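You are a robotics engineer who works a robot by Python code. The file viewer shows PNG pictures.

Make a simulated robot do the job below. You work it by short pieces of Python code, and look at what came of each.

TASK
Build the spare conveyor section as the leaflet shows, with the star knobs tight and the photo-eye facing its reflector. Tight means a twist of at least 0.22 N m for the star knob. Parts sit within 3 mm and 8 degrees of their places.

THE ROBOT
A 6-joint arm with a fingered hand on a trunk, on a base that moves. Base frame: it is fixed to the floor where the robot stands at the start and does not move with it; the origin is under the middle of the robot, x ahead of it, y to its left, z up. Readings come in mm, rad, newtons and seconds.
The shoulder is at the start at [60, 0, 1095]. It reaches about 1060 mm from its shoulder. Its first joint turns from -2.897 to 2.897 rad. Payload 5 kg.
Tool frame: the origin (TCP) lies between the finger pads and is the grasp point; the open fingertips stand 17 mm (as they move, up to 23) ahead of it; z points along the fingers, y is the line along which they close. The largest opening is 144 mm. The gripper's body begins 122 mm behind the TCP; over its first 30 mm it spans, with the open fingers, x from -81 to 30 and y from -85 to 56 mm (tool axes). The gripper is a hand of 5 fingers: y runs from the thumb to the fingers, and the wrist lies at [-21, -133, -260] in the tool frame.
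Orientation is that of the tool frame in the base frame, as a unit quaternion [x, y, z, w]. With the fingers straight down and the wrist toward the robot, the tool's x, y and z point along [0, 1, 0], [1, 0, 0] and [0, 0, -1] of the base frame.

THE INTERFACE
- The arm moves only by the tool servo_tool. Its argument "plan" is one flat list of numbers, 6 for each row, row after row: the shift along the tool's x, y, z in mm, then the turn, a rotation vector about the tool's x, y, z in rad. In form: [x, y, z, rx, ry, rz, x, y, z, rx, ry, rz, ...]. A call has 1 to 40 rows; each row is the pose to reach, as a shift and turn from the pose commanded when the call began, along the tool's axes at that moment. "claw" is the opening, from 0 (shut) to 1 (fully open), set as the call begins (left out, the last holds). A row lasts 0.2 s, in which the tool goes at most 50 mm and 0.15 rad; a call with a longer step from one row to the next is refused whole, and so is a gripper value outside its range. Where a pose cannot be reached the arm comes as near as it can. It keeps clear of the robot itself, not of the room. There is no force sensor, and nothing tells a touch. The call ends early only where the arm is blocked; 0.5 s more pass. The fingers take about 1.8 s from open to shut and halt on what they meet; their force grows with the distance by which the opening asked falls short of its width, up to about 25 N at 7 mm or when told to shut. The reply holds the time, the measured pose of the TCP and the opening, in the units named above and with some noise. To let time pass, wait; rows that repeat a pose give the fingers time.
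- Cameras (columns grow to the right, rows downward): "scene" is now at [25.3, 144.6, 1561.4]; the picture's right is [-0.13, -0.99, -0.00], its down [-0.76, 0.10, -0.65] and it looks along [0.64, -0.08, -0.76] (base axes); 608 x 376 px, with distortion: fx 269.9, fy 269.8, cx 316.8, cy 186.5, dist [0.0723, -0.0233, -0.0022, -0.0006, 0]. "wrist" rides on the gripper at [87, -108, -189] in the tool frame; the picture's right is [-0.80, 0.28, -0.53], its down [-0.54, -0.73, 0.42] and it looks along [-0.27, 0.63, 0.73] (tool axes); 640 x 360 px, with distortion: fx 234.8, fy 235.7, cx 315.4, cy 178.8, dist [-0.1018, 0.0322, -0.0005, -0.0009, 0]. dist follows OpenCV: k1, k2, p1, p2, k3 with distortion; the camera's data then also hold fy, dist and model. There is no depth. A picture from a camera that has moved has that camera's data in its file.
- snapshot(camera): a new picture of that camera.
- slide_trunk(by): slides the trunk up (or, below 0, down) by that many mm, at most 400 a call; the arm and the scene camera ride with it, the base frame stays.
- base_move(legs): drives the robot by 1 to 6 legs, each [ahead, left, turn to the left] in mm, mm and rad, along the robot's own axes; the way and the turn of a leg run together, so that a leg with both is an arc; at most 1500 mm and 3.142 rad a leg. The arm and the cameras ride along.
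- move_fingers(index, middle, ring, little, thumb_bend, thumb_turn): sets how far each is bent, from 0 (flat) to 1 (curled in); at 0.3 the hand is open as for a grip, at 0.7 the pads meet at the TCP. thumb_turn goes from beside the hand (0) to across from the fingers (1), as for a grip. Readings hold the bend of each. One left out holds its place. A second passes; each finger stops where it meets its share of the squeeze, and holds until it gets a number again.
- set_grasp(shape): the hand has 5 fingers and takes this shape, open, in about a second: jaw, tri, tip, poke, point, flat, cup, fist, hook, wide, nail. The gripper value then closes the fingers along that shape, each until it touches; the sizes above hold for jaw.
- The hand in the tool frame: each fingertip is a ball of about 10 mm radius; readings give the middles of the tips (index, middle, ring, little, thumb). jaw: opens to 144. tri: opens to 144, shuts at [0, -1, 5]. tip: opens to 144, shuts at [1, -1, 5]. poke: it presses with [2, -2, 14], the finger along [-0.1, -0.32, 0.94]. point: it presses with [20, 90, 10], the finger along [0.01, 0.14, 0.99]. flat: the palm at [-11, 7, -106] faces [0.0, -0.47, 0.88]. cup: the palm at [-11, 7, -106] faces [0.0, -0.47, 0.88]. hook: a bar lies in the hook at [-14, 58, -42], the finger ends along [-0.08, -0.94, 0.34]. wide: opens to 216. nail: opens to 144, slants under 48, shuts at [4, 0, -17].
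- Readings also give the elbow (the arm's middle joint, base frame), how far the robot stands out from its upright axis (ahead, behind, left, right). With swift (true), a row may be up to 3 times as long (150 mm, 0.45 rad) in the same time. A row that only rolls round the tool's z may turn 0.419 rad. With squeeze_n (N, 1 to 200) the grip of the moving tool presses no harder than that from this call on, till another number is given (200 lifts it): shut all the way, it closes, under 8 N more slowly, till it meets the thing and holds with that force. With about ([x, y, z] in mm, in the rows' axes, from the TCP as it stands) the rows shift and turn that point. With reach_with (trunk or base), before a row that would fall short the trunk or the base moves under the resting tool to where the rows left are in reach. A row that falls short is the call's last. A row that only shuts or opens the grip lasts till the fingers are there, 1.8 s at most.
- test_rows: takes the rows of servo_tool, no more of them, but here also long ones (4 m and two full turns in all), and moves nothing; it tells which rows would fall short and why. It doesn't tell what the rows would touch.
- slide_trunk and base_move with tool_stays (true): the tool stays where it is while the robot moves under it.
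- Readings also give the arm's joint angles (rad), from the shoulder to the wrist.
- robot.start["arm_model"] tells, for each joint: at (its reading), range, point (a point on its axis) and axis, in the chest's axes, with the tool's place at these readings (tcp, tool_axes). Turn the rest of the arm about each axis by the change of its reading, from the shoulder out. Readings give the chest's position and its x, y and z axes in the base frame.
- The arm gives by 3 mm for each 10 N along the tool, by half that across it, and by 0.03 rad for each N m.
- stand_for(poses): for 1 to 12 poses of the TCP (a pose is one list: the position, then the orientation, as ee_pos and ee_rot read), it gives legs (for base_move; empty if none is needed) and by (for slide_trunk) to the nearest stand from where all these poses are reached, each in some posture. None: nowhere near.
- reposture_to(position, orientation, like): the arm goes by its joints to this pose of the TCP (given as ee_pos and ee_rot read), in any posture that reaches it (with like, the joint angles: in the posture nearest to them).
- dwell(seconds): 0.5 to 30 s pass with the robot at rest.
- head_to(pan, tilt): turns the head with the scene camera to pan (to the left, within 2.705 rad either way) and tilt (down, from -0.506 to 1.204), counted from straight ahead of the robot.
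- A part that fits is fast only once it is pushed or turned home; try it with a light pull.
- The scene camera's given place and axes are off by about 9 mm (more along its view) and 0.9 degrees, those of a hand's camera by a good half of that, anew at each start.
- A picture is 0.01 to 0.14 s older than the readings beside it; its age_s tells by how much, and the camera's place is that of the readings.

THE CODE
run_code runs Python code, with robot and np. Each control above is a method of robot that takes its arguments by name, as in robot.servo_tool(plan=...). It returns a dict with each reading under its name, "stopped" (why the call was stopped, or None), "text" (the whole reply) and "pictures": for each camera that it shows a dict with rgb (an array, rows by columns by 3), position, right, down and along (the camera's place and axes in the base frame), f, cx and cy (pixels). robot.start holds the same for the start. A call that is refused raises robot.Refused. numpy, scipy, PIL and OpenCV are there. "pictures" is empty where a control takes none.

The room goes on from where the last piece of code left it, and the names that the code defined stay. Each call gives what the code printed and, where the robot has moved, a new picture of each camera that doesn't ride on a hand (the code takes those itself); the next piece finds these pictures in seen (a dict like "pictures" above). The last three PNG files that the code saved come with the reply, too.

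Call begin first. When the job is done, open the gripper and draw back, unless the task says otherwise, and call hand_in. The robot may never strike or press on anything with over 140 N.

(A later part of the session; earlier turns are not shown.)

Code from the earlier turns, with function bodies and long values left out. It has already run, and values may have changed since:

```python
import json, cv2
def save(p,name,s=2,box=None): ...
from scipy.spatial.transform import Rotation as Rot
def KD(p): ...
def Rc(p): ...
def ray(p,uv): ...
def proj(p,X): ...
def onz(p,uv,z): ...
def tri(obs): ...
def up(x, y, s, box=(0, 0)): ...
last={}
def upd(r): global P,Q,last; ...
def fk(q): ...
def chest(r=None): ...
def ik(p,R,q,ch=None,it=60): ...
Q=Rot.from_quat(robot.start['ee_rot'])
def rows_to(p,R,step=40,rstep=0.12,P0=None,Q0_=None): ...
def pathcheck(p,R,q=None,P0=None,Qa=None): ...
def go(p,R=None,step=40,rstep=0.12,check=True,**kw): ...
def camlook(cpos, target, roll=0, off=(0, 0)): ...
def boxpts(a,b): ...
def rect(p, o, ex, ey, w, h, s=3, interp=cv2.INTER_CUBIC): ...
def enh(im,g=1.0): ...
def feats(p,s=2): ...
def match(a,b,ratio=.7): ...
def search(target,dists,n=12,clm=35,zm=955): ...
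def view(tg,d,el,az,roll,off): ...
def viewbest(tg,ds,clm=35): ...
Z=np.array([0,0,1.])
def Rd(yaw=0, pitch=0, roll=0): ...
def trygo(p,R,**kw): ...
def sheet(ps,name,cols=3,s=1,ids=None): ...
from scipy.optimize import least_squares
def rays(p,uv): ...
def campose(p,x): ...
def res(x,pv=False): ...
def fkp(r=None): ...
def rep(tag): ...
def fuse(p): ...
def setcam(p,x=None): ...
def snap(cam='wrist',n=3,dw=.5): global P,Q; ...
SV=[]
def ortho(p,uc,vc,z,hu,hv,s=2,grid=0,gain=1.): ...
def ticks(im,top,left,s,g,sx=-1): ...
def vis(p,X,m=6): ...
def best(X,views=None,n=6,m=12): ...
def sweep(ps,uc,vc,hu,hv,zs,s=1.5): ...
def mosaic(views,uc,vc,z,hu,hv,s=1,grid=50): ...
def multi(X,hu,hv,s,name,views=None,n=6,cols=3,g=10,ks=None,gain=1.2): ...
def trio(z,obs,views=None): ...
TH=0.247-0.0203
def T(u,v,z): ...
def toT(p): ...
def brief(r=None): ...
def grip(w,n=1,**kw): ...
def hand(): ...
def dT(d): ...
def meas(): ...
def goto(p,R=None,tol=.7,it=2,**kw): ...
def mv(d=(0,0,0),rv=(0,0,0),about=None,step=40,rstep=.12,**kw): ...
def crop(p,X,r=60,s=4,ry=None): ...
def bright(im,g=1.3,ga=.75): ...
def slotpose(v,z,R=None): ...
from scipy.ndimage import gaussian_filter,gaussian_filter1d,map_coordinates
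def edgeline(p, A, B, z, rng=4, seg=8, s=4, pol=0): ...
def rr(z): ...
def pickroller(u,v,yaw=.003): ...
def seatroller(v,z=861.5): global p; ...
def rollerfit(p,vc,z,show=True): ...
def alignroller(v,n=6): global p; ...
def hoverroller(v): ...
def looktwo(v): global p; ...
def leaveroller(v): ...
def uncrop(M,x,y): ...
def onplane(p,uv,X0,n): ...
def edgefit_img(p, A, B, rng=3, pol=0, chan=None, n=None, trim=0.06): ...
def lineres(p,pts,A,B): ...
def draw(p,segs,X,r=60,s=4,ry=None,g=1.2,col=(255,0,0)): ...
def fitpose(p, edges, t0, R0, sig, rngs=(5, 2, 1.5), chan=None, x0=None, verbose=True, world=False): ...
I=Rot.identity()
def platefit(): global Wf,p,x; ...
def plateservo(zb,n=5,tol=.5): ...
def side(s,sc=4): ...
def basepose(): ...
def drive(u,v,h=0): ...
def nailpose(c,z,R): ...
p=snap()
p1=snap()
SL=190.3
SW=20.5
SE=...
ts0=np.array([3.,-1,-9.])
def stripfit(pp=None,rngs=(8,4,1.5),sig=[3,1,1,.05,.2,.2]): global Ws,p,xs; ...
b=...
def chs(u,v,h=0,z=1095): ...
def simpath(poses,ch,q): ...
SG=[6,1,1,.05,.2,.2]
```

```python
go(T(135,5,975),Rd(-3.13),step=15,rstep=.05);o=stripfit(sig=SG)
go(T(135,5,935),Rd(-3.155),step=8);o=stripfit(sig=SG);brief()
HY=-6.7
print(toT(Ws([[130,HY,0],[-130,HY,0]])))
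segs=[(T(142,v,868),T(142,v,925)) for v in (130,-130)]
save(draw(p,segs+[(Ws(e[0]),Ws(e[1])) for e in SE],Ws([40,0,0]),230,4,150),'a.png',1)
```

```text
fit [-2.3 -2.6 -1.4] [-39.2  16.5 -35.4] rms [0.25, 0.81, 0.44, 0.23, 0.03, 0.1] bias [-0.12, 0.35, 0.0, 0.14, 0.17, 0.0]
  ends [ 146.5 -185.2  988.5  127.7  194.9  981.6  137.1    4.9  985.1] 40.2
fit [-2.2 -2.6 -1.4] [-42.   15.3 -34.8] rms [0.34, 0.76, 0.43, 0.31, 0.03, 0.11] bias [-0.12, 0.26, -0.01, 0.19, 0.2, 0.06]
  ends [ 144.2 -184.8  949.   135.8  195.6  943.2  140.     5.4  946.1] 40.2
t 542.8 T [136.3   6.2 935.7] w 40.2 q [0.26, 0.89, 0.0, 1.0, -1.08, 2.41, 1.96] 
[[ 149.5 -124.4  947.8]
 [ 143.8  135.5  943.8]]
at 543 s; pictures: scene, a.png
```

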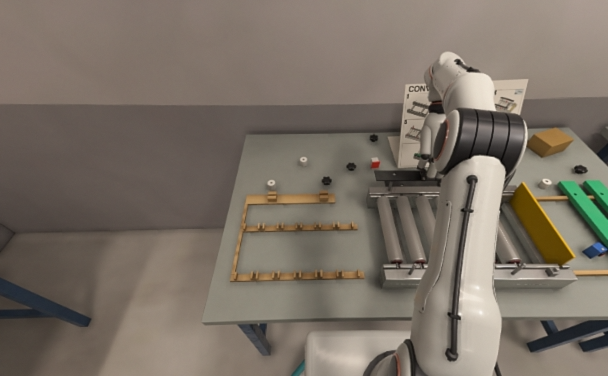

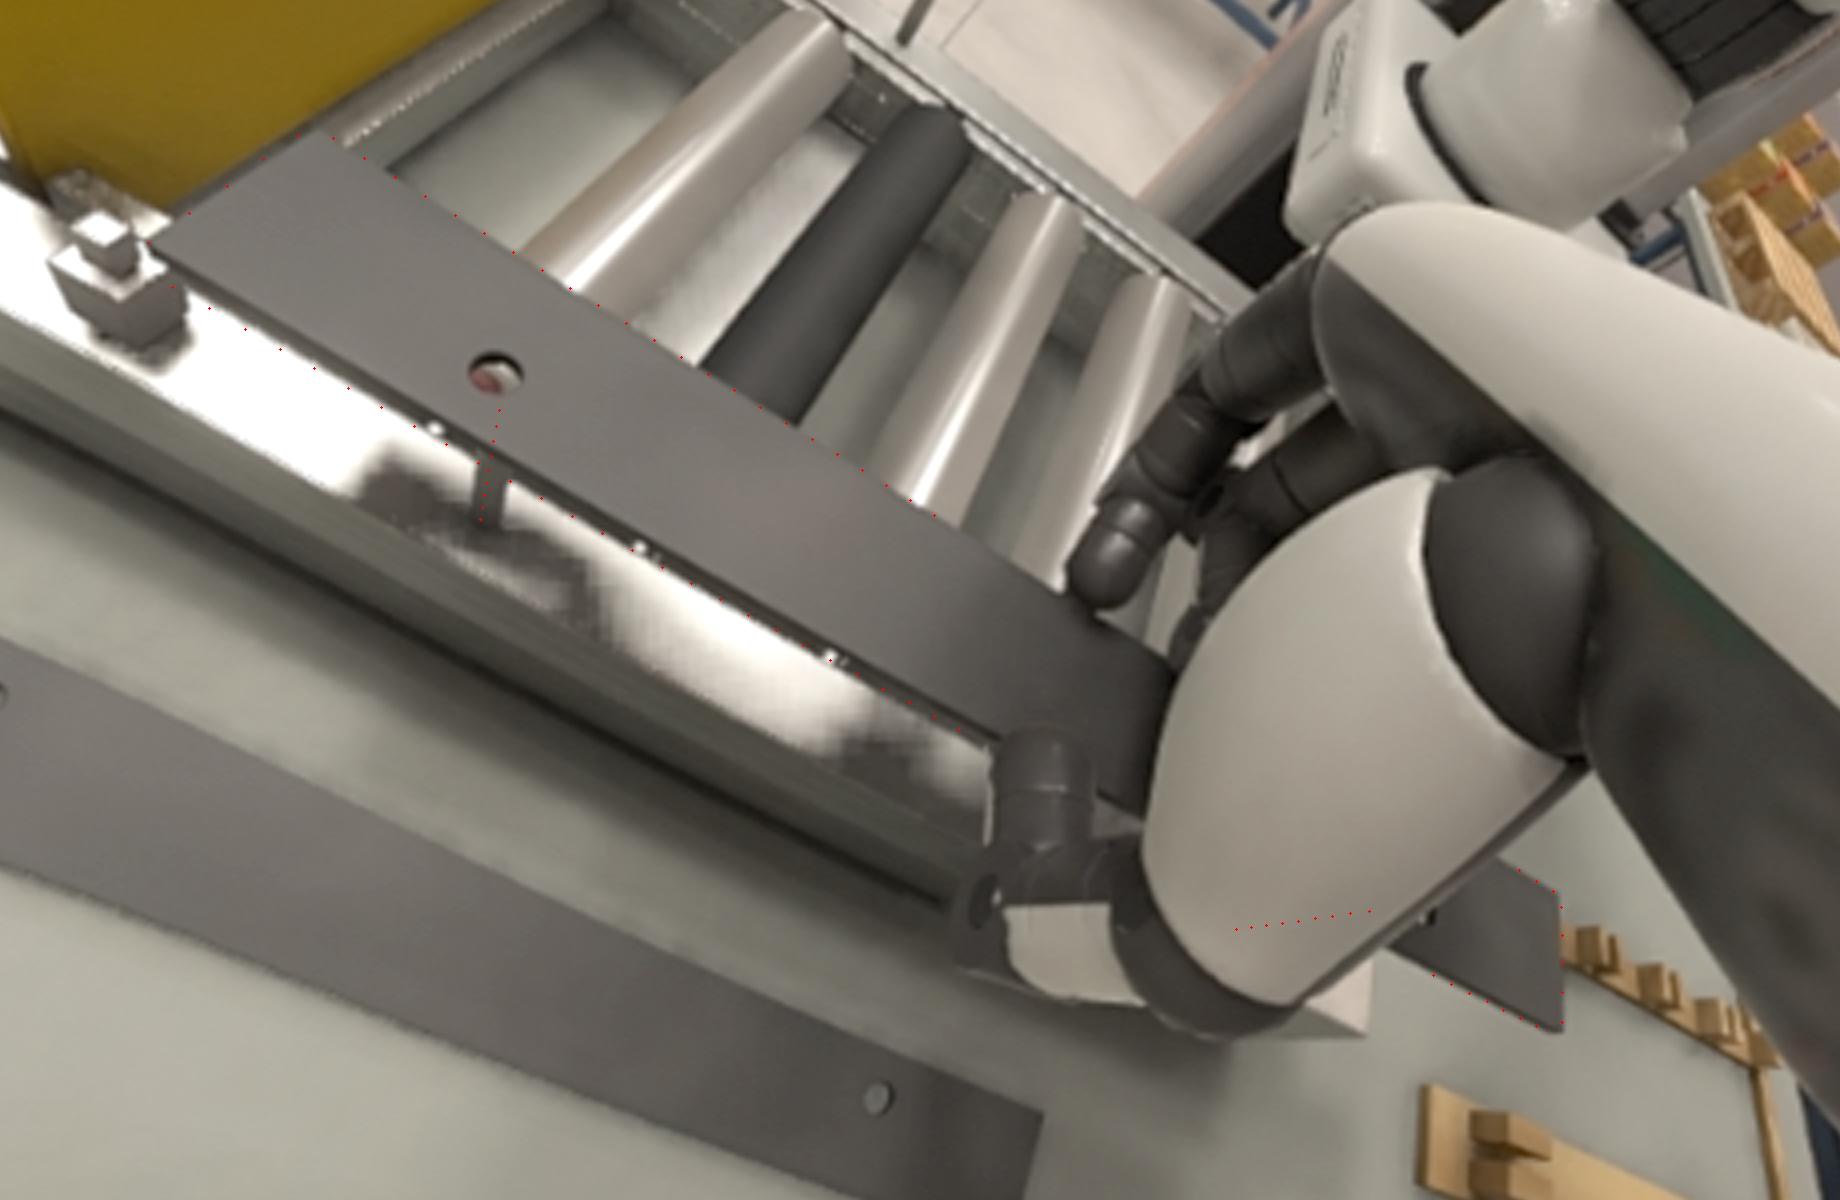

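```python
xs=np.array([3.4,-.4,1.3,-.007,-.015,-.014])
o=stripfit(p,rngs=(1.5,1.25),sig=SG);pA=p
go(T(85,5,940),step=12);pB=snap();o=stripfit(pB,rngs=(1.5,1.25),sig=SG)
go(T(85,200,940),step=15);pC=snap();o=stripfit(pC,rngs=(1.5,1.25),sig=SG)
print(toT(pB['position']),toT(pC['position']))
sheet([ortho(pB,142,-130,925,15,15,10,5,1.1),ortho(pB,142,-130,868,15,15,10,5,1.1),ortho(pB,142,-223,900,15,15,10,5,1.),ortho(pB,150,190,868,15,15,10,5,1.1),ortho(pA,150,190,868,15,15,10,5,1.1),ortho(pC,142,130,925,15,15,10,5,1.1),ortho(pC,142,130,868,15,15,10,5,1.1),ortho(pA,142,-130,868,15,15,10,5,1.1),ortho(pA,142,-223,900,15,15,10,5,1.),ortho(SV[25],142,130,925,15,15,10,5,1.1),ortho(SV[25],150,190,868,15,15,10,5,1.1),ortho(SV[27],142,-130,925,15,15,10,5,1.1),ortho(SV[27],142,-223,900,15,15,10,5,1.1)],'a.png',5)
```

```text
fit [ 3.3 -0.3  1.4] [ -8.9 -18.2 -12.4] rms [0.22, 0.07, 0.07, 0.27, 0.02, 0.03] bias [-0.03, -0.0, -0.0, 0.1, 0.14, -0.08]
  ends [ 137.4 -190.3  940.   137.7  190.2  946.7  137.5   -0.1  943.3] 40.2
fit [ 3.3 -0.4  1.2] [ -9.4 -17.8 -13. ] rms [0.2, 0.09, 0.3, 0.11, 0.02, 0.21] bias [-0.04, 0.01, 0.02, 0.04, 0.11, -0.06]
  ends [  86.6 -193.3  943.2   86.9  187.2  949.6   86.7   -3.   946.4] 40.2
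fit [ 3.5 -0.3  1.5] [-10.  -21.1 -11.2] rms [0.22, 0.08, 0.09, 0.1, 0.08, 0.26] bias [-0.04, 0.03, -0.03, 0.03, 0.1, -0.12]
  ends [ 86.8   3.4 944.4  87.3 383.9 951.7  87.  193.7 948.1] 40.2
[ 191.6  -82.3 1124. ] [ 192.   115.  1126.1]
at 548 s; pictures: scene, a.png
```

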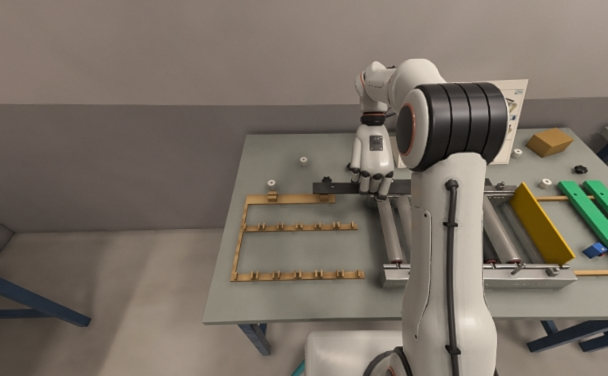

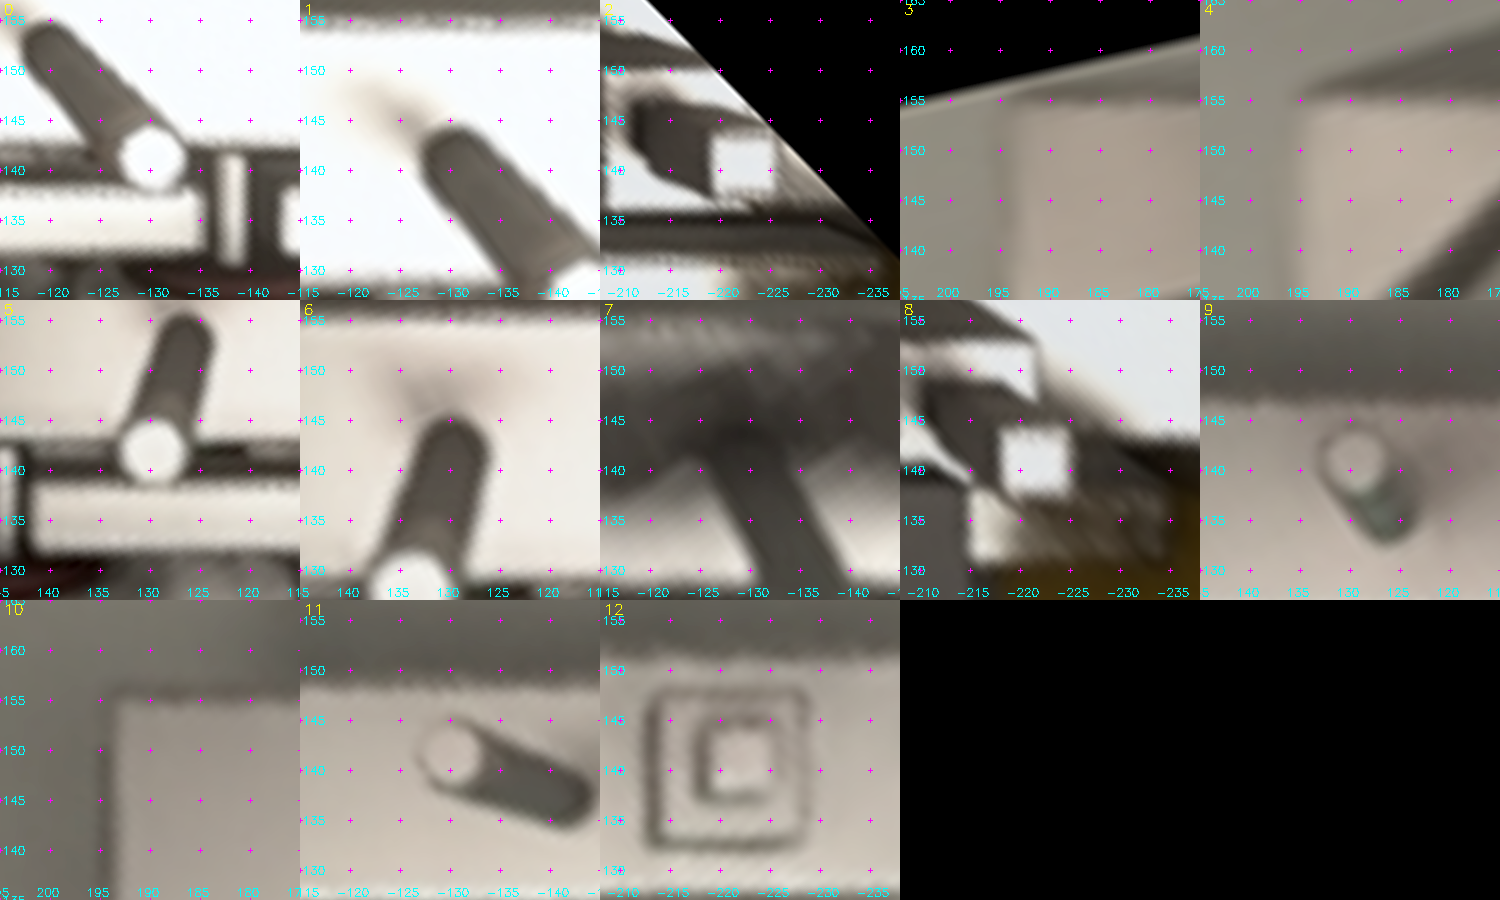

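```python
def objview(p,W,c,hx,hy,s=10,g=5,gain=1.2):
    o=W([c[0]+hx,c[1]+hy,c[2]]);ex=W([c[0]+hx-1,c[1]+hy,c[2]])-o;ey=W([c[0]+hx,c[1]+hy-1,c[2]])-o
    return ticks(bright(rect(p,o,ex,ey,2*hx,2*hy,s),gain),c[1]+hy,c[0]+hx,s,g)
def holes(): return toT(Ws([[130,HY,3],[-130,HY,3]]))
def sf(pp=None):
    global xs,Ws,p
    p=pp or snap()
    xs,Ws=fitpose(p,SE,ts0,I,SG,(2,1.25),x0=xs,verbose=False);h=holes()
    print('inhand',xs[:3],xs[3:]*1e3,'holes',h.ravel());return h
def stripservo(tA,tB,n=6,tol=.5,ztol=1.2,fit=None):
    fit=fit or sf
    tA=np.array(tA,float);tB=np.array(tB,float)
    for i in range(n):
        h=fit();eA=tA-h[0];eB=tB-h[1]
        if max(np.linalg.norm(eA[:2]),np.linalg.norm(eB[:2]))<tol and abs(eA[2])<ztol: return True
        d0=h[1]-h[0];d1=tB-tA;rv=np.cross(d0,d1)/np.linalg.norm(d0)/np.linalg.norm(d1)
        if abs(rv[0])<.005: rv[0]=0
        big=np.linalg.norm(eA+eB)/2>5
        g=1 if big else .7
        mv((eA+eB)/2*g,rv*g,about=T(*h.mean(0)),step=10 if big else 2,rstep=.02)
    fit();return False
a=objview(pB,(lambda A:pB['P']+pB['Q'].apply(ts0+xs[:3]+Rot.from_rotvec(xs[3:]).apply(A))),(130,-6,0),15,18)
go(T(136,5,940),step=15)
print(stripservo((141.4,-130.1,929),(141.7,129.7,937)))
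sheet([a,objview(p,Ws,(130,-6,0),15,18),ortho(p,142,-223,900,15,15,10,5,1.),ortho(p,150,190,868,15,15,10,5,1.1)],'a.png',4)
```

```text
inhand [4.1 0.  1.9] [ -8.  -25.8  -8.2] holes [ 141.6 -132.9  941.3  143.3  127.1  947.1]
inhand [ 1.3 -1.1  0.7] [-22.6 -10.2 -18.7] holes [ 143.8 -127.3  931.7  142.7  132.7  936. ]
inhand [-0.9 -1.8 -0.2] [-32.4   1.9 -26.9] holes [ 144.  -126.9  932.8  140.6  133.1  936.2]
inhand [-3.5 -3.6 -2.6] [-64.6  25.7 -33.1] holes [ 144.8 -126.5  934.6  141.9  133.4  936. ]
inhand [-13.2  -6.5  -6.4] [-75.2  89.6 -55.1] holes [ 147.9 -119.4  943.2  140.6  140.3  932.5]
inhand [-4.1 -5.  -0.6] [-182.4   25.6  -16.8] holes [ 134.5 -136.5  915.1  144.6  122.2  939. ]
inhand [-14.3  -6.8  -7. ] [-64.   82.8 -49.3] holes [ 147.3 -120.7  941.9  139.9  139.1  936. ]
False
at 561 s; pictures: scene, a.png
```

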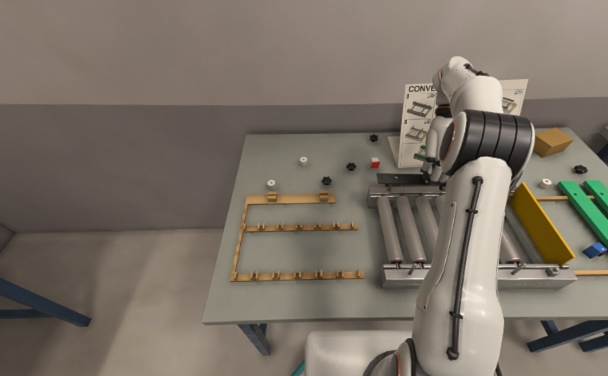

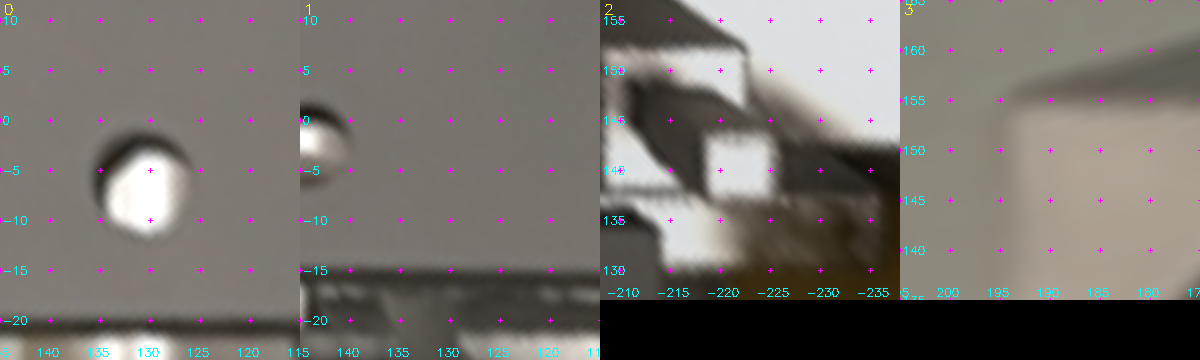

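```python
xs=np.array([3.5,-.3,1.5,-.009,-.021,-.012])
def Wfrom(p,x,t0=None):
    t0=ts0 if t0 is None else t0
    return lambda A:p['P']+p['Q'].apply(t0+x[:3]+Rot.from_rotvec(x[3:]).apply(np.array(A,float)))
Ws=Wfrom(p,xs);print(holes());brief();hand();print((Rd(np.pi).inv()*Q).as_rotvec()*1e3)
save(draw(p,segs+[(Ws(e[0]),Ws(e[1])) for e in SE],Ws([40,0,0]),230,4,150),'a.png',1)
```

```text
[[ 135.3 -137.5  919.6]
 [ 138.4  121.7  940.2]]
t 561.3 T [129.   -1.1 925.9] w 40.0 q [0.3, 0.9, 0.0, 1.0, -1.04, 2.4, 1.93] 
fingers 40.0 [0.71, 0.98, 0.76, 1.0, 0.48, 1.0] [[2.8, 25.5, -14.8], [-12.4, -4.5, -77.2], [-36.2, -6.3, -19.3], [-51.1, -9.9, -96.2], [2.7, -28.7, -17.0]]
[ -5.2 -58.4  23.6]
at 561 s; pictures: a.png
```

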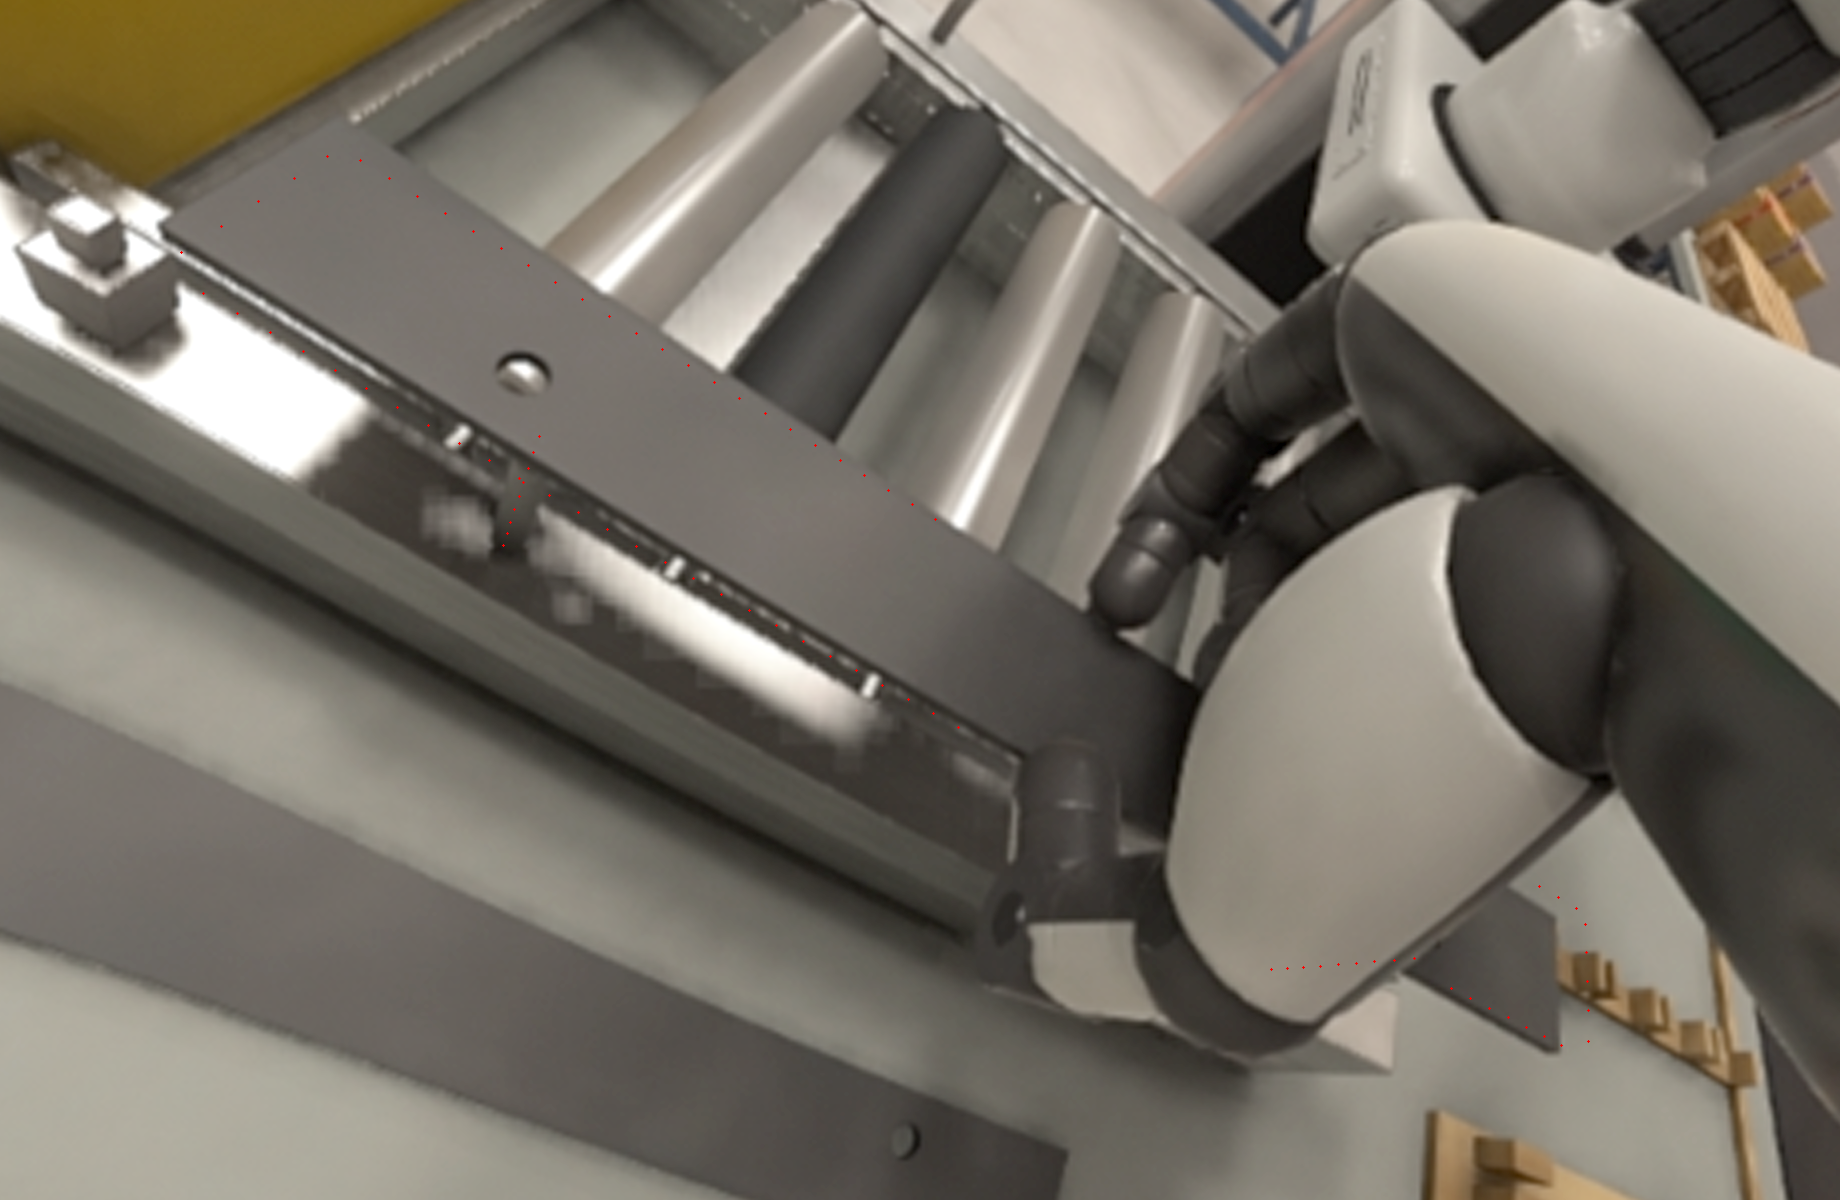

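```python
go(T(134,3,938),Rd(np.pi-.012),step=3,rstep=.012)
def scanout(p,Xs,Ns,rin=4,rout=3,thr=4.):
    # Xs 3D points on the predicted edge, Ns 3D outward directions; first edge met coming from inside
    im=p['rgb'].astype(np.float32)
    uv=proj(p,Xs);Ns=np.array(Ns);tg3=np.cross(Ns,p.get('nrm',Z));tg=proj(p,Xs+tg3*.2)-uv;tg/=np.linalg.norm(tg,axis=1)[:,None]
    nr=np.c_[-tg[:,1],tg[:,0]];nr*=np.sign(((proj(p,Xs+Ns*.2)-uv)*nr).sum(1))[:,None]
    ss=np.arange(-rin-1.5,rout+1.51,.25);pr=0
    for o in (-.7,0,.7):
        pts=uv[:,None]+tg[:,None]*o+nr[:,None]*ss[None,:,None]
        pr=pr+np.stack([map_coordinates(im[...,c],[pts[...,1],pts[...,0]],order=3,mode='nearest',prefilter=False) for c in range(3)],-1)/3
    g=np.linalg.norm(gaussian_filter1d(pr,1.,axis=1,order=1)*4,axis=2)/1.73
    out=[]
    for j in range(len(uv)):
        x,y=uv[j]
        if not(3<x<636 and 3<y<356) or g[j,2:6].max()>thr: continue
        for m in range(6,len(ss)-6):
            if g[j,m]>thr and g[j,m]>=g[j,m-1] and g[j,m]>g[j,m+1]:
                y0,y1,y2=g[j,m-1:m+2];s_=ss[m]+.125*(y0-y2)/(y0-2*y1+y2)
                out.append((j,*(uv[j]+nr[j]*s_),*nr[j],y1));break
    return np.array(out).reshape(-1,6)
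def seg(A,B,N,d=5):
    A=np.array(A,float);B=np.array(B,float);n=max(3,int(np.linalg.norm(B-A)/d))
    return A+np.linspace(0,1,n)[:,None]*(B-A),np.tile(np.array(N,float),(n,1))
def circ(c,r,n=16,sg=-1,a0=0,a1=2*np.pi):
    a=np.linspace(a0,a1,n,endpoint=False);d=np.c_[np.cos(a),np.sin(a),0*a];return np.array(c)+d*r,d*sg
def fitscan(p,feats,t0,R0,xp,sig,x0=None,rs=((4,3),(2,1.5)),world=False,thr=4.):
    x=np.array(xp if x0 is None else x0,float)
    def RW(x):
        R=R0*Rot.from_rotvec(x[3:]);t=t0+R0.apply(x[:3])
        return (t,R) if world else (p['P']+p['Q'].apply(t),p['Q']*R)
    for rin,rout in rs:
        t,R=RW(x);p['nrm']=R.apply([0,0,1.])
        obs=[scanout(p,t+R.apply(X),R.apply(N),rin,rout,thr) for X,N in feats]
        def rr(x):
            t,R=RW(x);return [((proj(p,t+R.apply(X[o[:,0].astype(int)]))-o[:,1:3])*o[:,3:5]).sum(1) if len(o) else np.zeros(0) for (X,N),o in zip(feats,obs)]
        f=lambda x:np.concatenate([r/.25*min(1,np.sqrt(8/max(1,len(r)))) for r in rr(x)]+[(x-xp)/np.array(sig)])
        def loss(z):
            rho=np.array([np.log1p(z),1/(1+z),-1/(1+z)**2]) if rin<3 else np.array([2*(np.sqrt(1+z)-1),(1+z)**-.5,-.5*(1+z)**-1.5])
            rho[0,-6:]=z[-6:];rho[1,-6:]=1;rho[2,-6:]=0;return rho
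        x=least_squares(f,x,loss=loss,x_scale=[1,1,1,.01,.01,.01]).x
    t,R=RW(x);r=rr(x)
    info=[(len(a),round(float(np.median(a)),1)) if len(a) else 0 for a in r];mad=float(np.median(np.abs(np.concatenate(r))))
    return x,(lambda A:t+R.apply(np.array(A,float))),info,mad
HY=-6.5
SF=[seg([186,SW,0],[45,SW,0],[0,1,0]),seg([184,-SW,0],[25,-SW,0],[0,-1,0]),seg([SL,16,0],[SL,-16,0],[1,0,0],3),seg([-SL,16,0],[-SL,-16,0],[-1,0,0],4),seg([-184,SW,0],[-168,SW,0],[0,1,0],4),seg([-182,-SW,0],[-140,-SW,0],[0,-1,0]),circ([130,HY,0],5.)]
xp=np.array([3.5,-.3,1.4,-.009,-.02,-.012]);SG2=[.7,.4,.4,.01,.05,.05]
for pp in (pA,pB,pC):
    x_,W_,info,mad=fitscan(pp,SF,ts0,I,xp,SG2);print(x_[:3],x_[3:]*1e3,info,round(mad,2))
p=snap();xs,Ws,info,mad=fitscan(p,SF,ts0,I,xp,SG2);print(xs[:3],xs[3:]*1e3,info,round(mad,2),holes())
sheet([objview(p,Ws,(160,0,0),40,28,7),objview(p,Ws,(-160,0,0),40,28,7)],'a.png',2)
```

```text
[4.4 0.6 1.9] [  6.  -24.4 -10.8] [(23, -0.0), (31, -0.0), (10, 0.1), (8, 0.0), (4, 0.4), (7, 0.1), (16, -0.0)] 0.09
[4.1 0.3 1.6] [ 11.3 -22.5 -10.7] [(23, -0.0), (31, 0.0), (10, 0.2), (8, 0.0), (4, 0.1), (7, 0.2), (14, -0.1)] 0.09
[4.4 0.4 1.9] [  9.4 -25.9  -9.4] [(25, 0.0), (31, 0.0), (10, 0.0), (8, -0.0), (4, 0.3), (8, 0.1), (16, -0.3)] 0.09
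[4.3 0.5 2.5] [ 16.6 -35.1  -9.4] [(23, -0.0), (31, -0.0), (10, 0.1), (7, 0.1), (4, 0.3), (8, 0.2), (14, 0.1)] 0.12 [[ 141.8 -134.5  938.8]
 [ 143.2  125.4  947.5]]
at 563 s; pictures: scene, a.png
```

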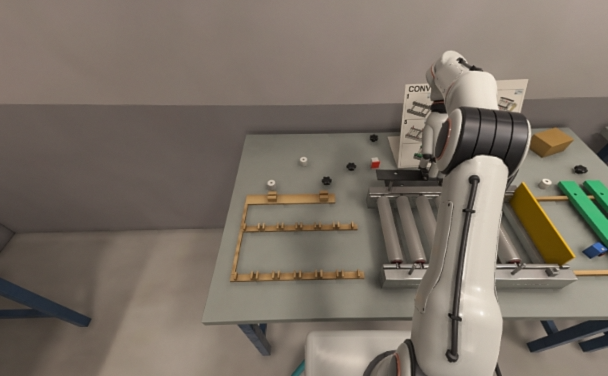

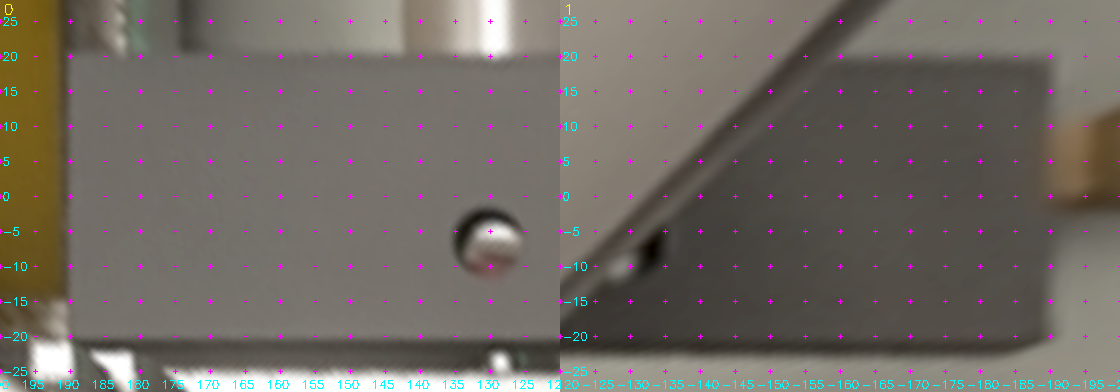

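```python
def mkSF(SL,SW,HY): return [seg([186,SW,0],[45,SW,0],[0,1,0]),seg([184,-SW,0],[25,-SW,0],[0,-1,0]),seg([SL,16,0],[SL,-16,0],[1,0,0],3),seg([-SL,16,0],[-SL,-16,0],[-1,0,0],4),seg([-184,SW,0],[-168,SW,0],[0,1,0],4),seg([-182,-SW,0],[-140,-SW,0],[0,-1,0]),circ([130,HY,0],5.)]
for sl_,sw in [(190,20),(190,20.25),(190.3,20.5)]:
    F=mkSF(sl_,sw,-6.5)
    x_,W_,info,mad=fitscan(p1,F,ts0,I,np.array([.4,-.2,-.2,0,.006,-.002]),[2,2,2,.05,.05,.05]);print(sw,x_[:3],x_[3:]*1e3,info,round(mad,2),toT(W_([[0,20,0],[0,-20,0]]))[:,2])
    for pp in (pB,p):
        x_,W_,info,mad=fitscan(pp,F,ts0,I,xp,[2,2,2,.05,.05,.05]);print('   ',x_[:3],x_[3:]*1e3,info,round(mad,2),toT(W_([[130,-6.5,3],[-130,-6.5,3]])).ravel())
```

```text
20 [ 0.8  0.2 -0.4] [-21.5   4.4  -3. ] [(28, -0.1), (31, -0.1), (10, 0.1), (8, 0.0), (4, 0.2), (8, 0.1), (13, -0.3)] 0.13 [804.8 803.8]
    [ 3.9 -0.2  0.9] [-14.3 -19.4 -12.7] [(24, -0.1), (31, -0.1), (10, 0.6), (8, 0.0), (4, 0.0), (7, 0.0), (14, -0.0)] 0.12 [  92.8 -133.6  941.2   93.   126.4  946. ]
    [4.3 0.3 2.2] [ -7.1 -33.8 -10.1] [(23, -0.2), (31, -0.2), (10, 0.1), (7, 0.1), (4, 0.1), (8, 0.1), (14, 0.1)] 0.17 [ 142.  -134.5  939.1  143.3  125.4  947.5]
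20.25 [ 0.9  0.3 -0.3] [-4.6  3.9 -2.9] [(28, -0.1), (31, -0.1), (10, 0.0), (8, -0.0), (4, 0.2), (8, 0.1), (12, -0.4)] 0.1 [804.4 804.1]
    [ 4.  -0.   1.1] [  2.6 -20.4 -12.1] [(24, -0.1), (31, -0.1), (10, 0.4), (8, -0.0), (4, 0.1), (7, 0.1), (14, -0.0)] 0.1 [  92.6 -133.7  941.    93.   126.3  946. ]
    [4.4 0.4 2.3] [  8.8 -34.9  -9.4] [(22, -0.1), (31, -0.1), (10, 0.1), (7, 0.0), (4, 0.2), (8, 0.1), (14, 0.0)] 0.14 [ 141.9 -134.6  939.   143.4  125.3  947.6]
20.5 [1.2 0.7 0.2] [ 4.8  1.4 -1.8] [(28, -0.0), (31, -0.0), (10, 0.0), (8, -0.0), (4, 0.4), (8, 0.1), (12, -0.4)] 0.07 [803.7 803.8]
    [4.2 0.3 1.7] [ 14.3 -23.3 -10.4] [(23, -0.1), (31, -0.0), (10, 0.1), (8, -0.0), (4, 0.1), (7, 0.1), (14, -0.1)] 0.09 [  92.1 -133.9  940.1   92.9  126.   945.9]
    [4.6 0.7 2.8] [ 17.5 -37.3  -8.4] [(23, -0.1), (31, -0.1), (10, 0.0), (7, -0.0), (4, 0.4), (8, 0.1), (14, 0.1)] 0.11 [ 141.5 -134.8  938.3  143.1  125.   947.5]
at 563 s; pictures: none, as the robot has not moved
```

```python
xp=np.array([4.6,.7,2.7,.012,-.036,-.009]);xs=xp.copy()
def sf(pp=None):
    global xs,Ws,p
    p=pp or snap()
    x_,W_,info,mad=fitscan(p,SF,ts0,I,xp,SG2,x0=xs)
    n=sum(i[0] for i in info if i)
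    if mad>.25 or n<70 or np.abs(x_-xp)[:3].max()>2.5: raise RuntimeError('bad fit %s %s %s'%(x_,info,mad))
    xs,Ws=x_,W_;h=holes()
    print('inhand',xs[:3],xs[3:]*1e3,'holes',h.ravel(),round(mad,2));return h
print(stripservo((141.4,-130.1,928),(141.7,129.7,936),n=4,tol=.6,ztol=1.5))
sheet([objview(p,Ws,(130,-6,0),15,18),ortho(p,142,-223,900,15,15,10,5,1.),ortho(p,150,190,868,15,15,10,5,1.1)],'a.png',4)
```

```text
inhand [4.7 0.7 2.8] [ 17.2 -37.5  -8.3] holes [ 141.4 -134.9  938.2  143.1  124.9  947.5] 0.11
inhand [4.8 0.7 2.8] [ 15.6 -39.2  -7.5] holes [ 139.4 -130.2  925.2  139.   129.6  935. ] 0.13
inhand [4.7 0.8 2.9] [ 18.4 -39.4  -7.2] holes [ 142.5 -129.8  926.8  142.3  130.   936.7] 0.12
inhand [4.6 0.8 2.9] [ 19.8 -37.6  -8. ] holes [ 142.7 -129.8  928.4  142.2  130.1  935.4] 0.11
inhand [4.7 0.8 2.9] [ 18.8 -38.5  -7.7] holes [ 141.7 -129.6  928.6  141.4  130.3  935.9] 0.12
False
at 568 s; pictures: scene, a.png
```

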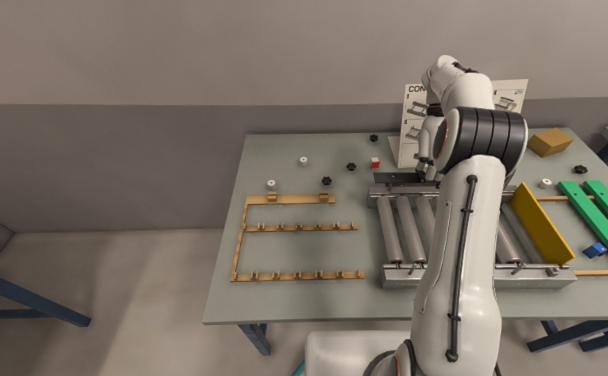

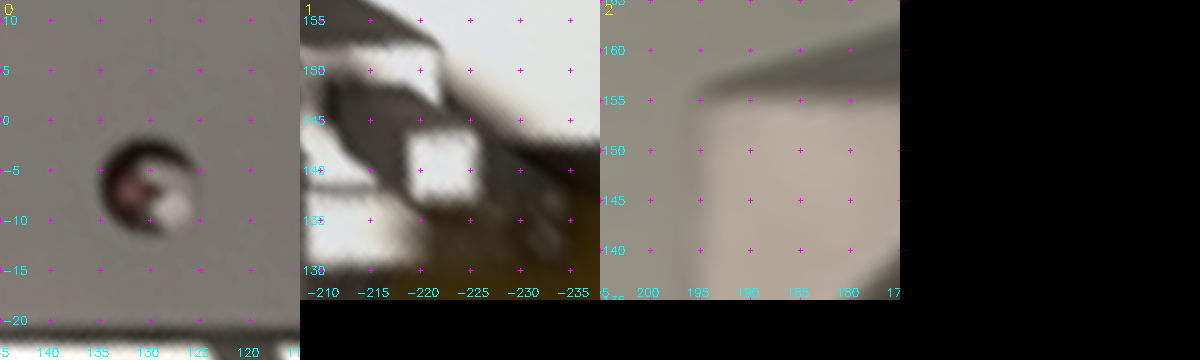

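```python
mv((-.4,-.4,-6),step=2);h=sf()
sheet([objview(p,Ws,(130,-6,0),15,18),ortho(p,142,-223,900,15,15,10,5,1.),ortho(p,150,190,868,15,15,10,5,1.1)],'a.png',4)
```

```text
inhand [4.8 0.8 2.5] [ 14.  -21.3  -2.5] holes [ 141.  -130.9  924.4  142.1  129.1  927.2] 0.11
at 570 s; pictures: scene, a.png
```

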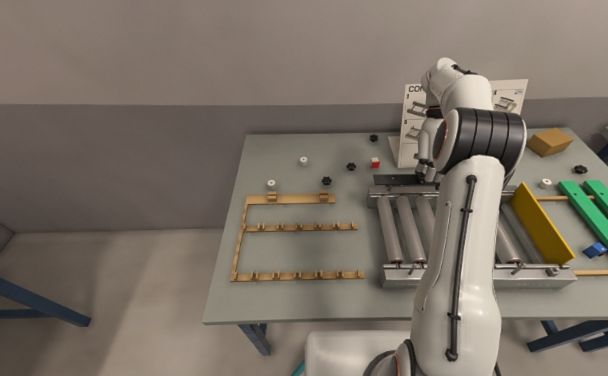

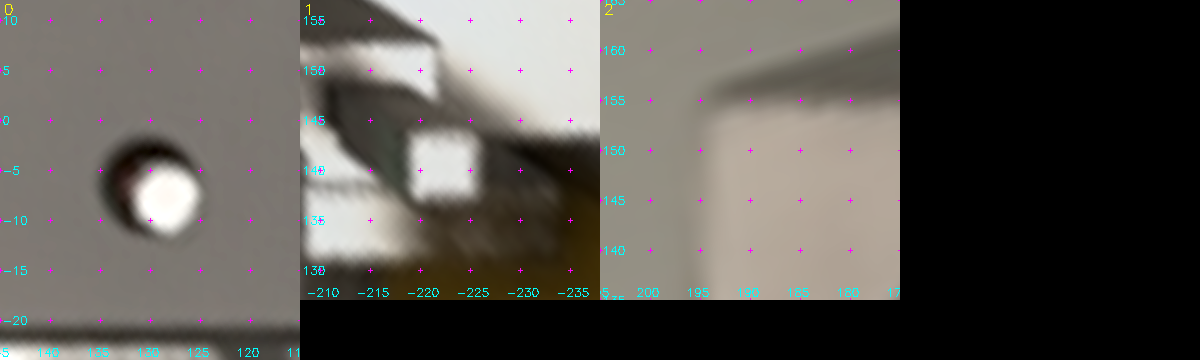

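```python
mv((0,1.0,0),step=1);h=sf()
sheet([objview(p,Ws,(130,-6,0),15,18),ortho(p,142,-223,900,15,15,10,5,1.),ortho(p,150,190,868,15,15,10,5,1.1)],'a.png',4)
```

```text
Traceback (most recent call last):
  File "code85", line 2, in <module>
    mv((0,1.0,0),step=1);h=sf()
                           ~~^^
  File "code83", line 8, in sf
    if mad>.25 or n<70 or np.abs(x_-xp)[:3].max()>2.5: raise RuntimeError('bad fit %s %s %s'%(x_,info,mad))
                                                       ^^^^^^^^^^^^^^^^^^^^^^^^^^^^^^^^^^^^^^^^^^^^^^^^^^^^
RuntimeError: bad fit [ 4.2  1.1  2.5  0.  -0.   0. ] [(3, -1.5), (11, -0.0), 0, (1, 0.0), (1, -1.0), (1, 0.1), (1, -0.1)] 0.28277061082503463
at 571 s; pictures: scene
```

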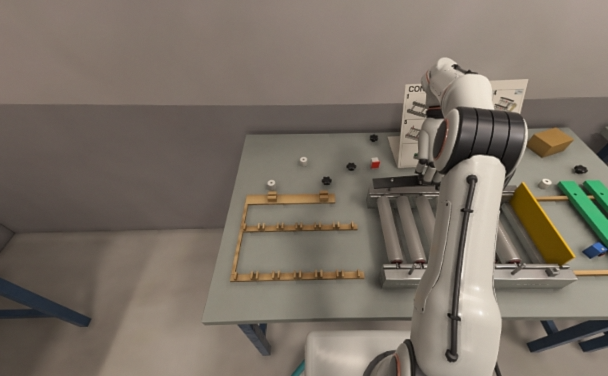

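```python
p=snap();brief();hand()
save(draw(p,segs,Ws([40,0,0]),230,3,150),'a.png',1)
s=snap('scene',dw=0,n=4);save(bright(crop(s,T(142,60,900),60,8,35)[0]),'b.png',1)
```

```text
t 571.1 T [134.3   8.3 923. ] w 19.0 q [0.26, 0.88, 0.0, 1.04, -1.03, 2.33, 2.03] 
fingers 19.0 [0.74, 0.98, 0.73, 1.0, 0.52, 1.0] [[4.8, 17.0, -20.6], [-12.4, -4.5, -77.2], [-38.1, 3.1, -7.9], [-51.1, -9.9, -96.2], [4.2, -18.5, -21.3]]
at 571 s; pictures: scene, a.png, b.png
```

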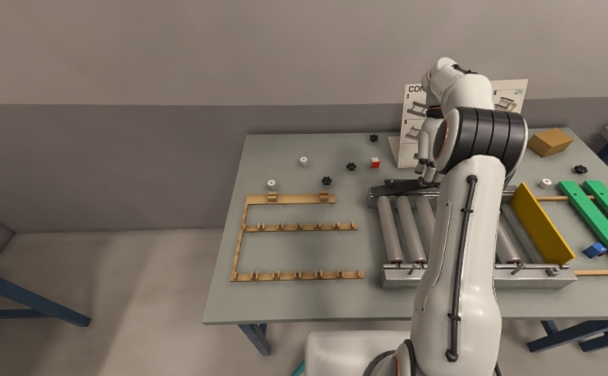

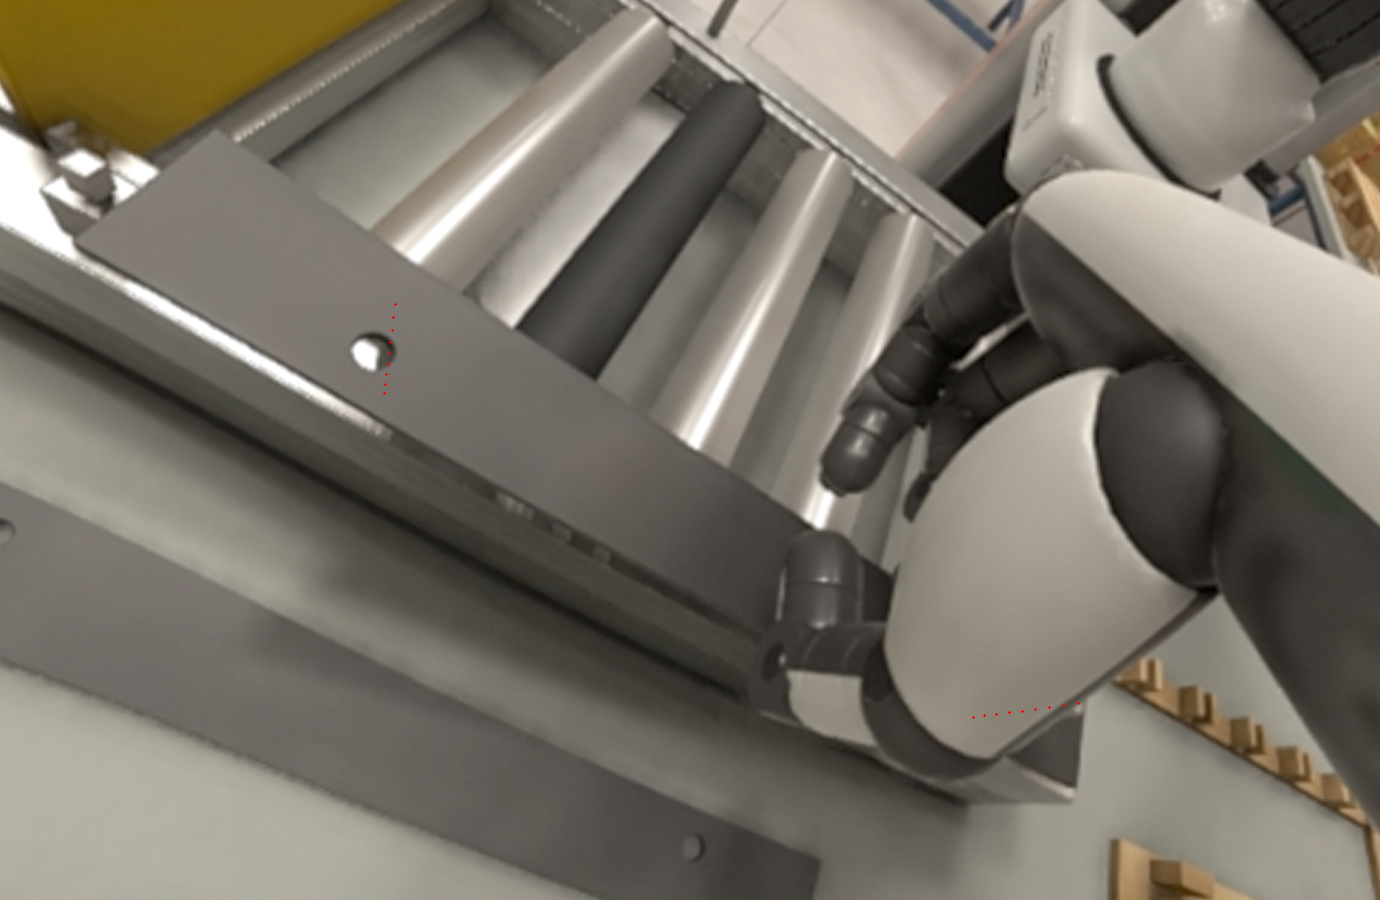

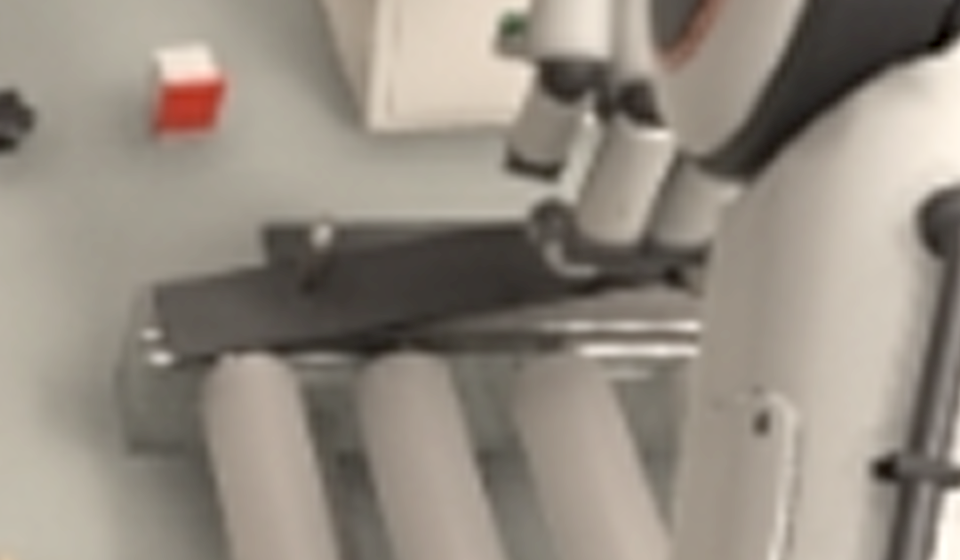

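```python
im,M=crop(p,Ws([40,0,0]),230,3,150)
hR=toT(onz(p,uncrop(M,373,352),927.5));print(hR)
mv((0,0,40),step=10)
upd(robot.set_grasp(shape='tip'));grip(62,squeeze_n=200)
go(T(135,124,965),Rd(np.pi));p=snap();brief();hand()
hL=np.array([141.7,129.7,882.]);ex=hR-hL;print(np.linalg.norm(ex));ex/=np.linalg.norm(ex)
ex=dT(ex);ey=np.cross(-Z,ex);ey/=np.linalg.norm(ey);R0s=Rot.from_matrix(np.array([ex,ey,np.cross(ex,ey)]).T)
t0s=T(*hL)-R0s.apply([-130,HY,0])
SFw=[seg([186,SW,0],[-60,SW,0],[0,1,0]),seg([184,-SW,0],[-60,-SW,0],[0,-1,0]),seg([SL,16,0],[SL,-16,0],[1,0,0],3),circ([130,HY,0],5.),seg([-SL,16,0],[-SL,-16,0],[-1,0,0],4)]
xw,Ww,info,mad=fitscan(p,SFw,t0s,R0s,np.zeros(6),[2,2,2,.1,.02,.02],world=True,rs=((6,5),(4,3),(2,1.5)))
print(xw[:3],xw[3:]*1e3,info,mad,toT(Ww([[130,HY,3],[-130,HY,3]])))
def drawf(p,feats,W,X,r=230,s=3,ry=150,extra=[]):
    im,M=crop(p,X,r,s,ry);im=np.ascontiguousarray(bright(im,1.2))
    for Xs,N in feats:
        for x,y in proj(p,W(Xs))@M[:,:2].T+M[:,2]: cv2.circle(im,(int(round(x)),int(round(y))),1,(255,0,0),-1)
    for Xe in extra:
        x,y=(proj(p,Xe)@M[:,:2].T+M[:,2])[0];cv2.circle(im,(int(round(x)),int(round(y))),2,(0,255,255),-1)
    return im
save(drawf(p,SFw,Ww,Ww([10,0,0]),200,3,130,[T(141.4,-130.1,925),T(141.7,129.7,925)]),'a.png',1)
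```

```text
[ 158.1 -125.   927.5]
t 577.2 T [137.1 125.9 963.9] w 62.9 q [0.09, 0.78, 0.0, 1.1, -1.0, 2.44, 2.11] 
tip 62.9 [0.52, 0.93, 0.95, 0.96, 0.53, 1.0] [[0.5, 40.8, 5.7], [-12.4, -5.9, -67.0], [-34.2, -10.6, -77.8], [-52.6, -11.8, -87.3], [0.2, -42.7, 4.0]]
259.29582246784287
[ 0.6  0.8 -0.4] [-15.  -15.1   2.3] [(35, 0.0), (37, -0.0), 0, (16, -0.0), (2, 0.0)] 0.0621969128970176 [[ 157.1 -127.2  923.2]
 [ 141.2  129.   881.4]]
at 577 s; pictures: scene, a.png
```

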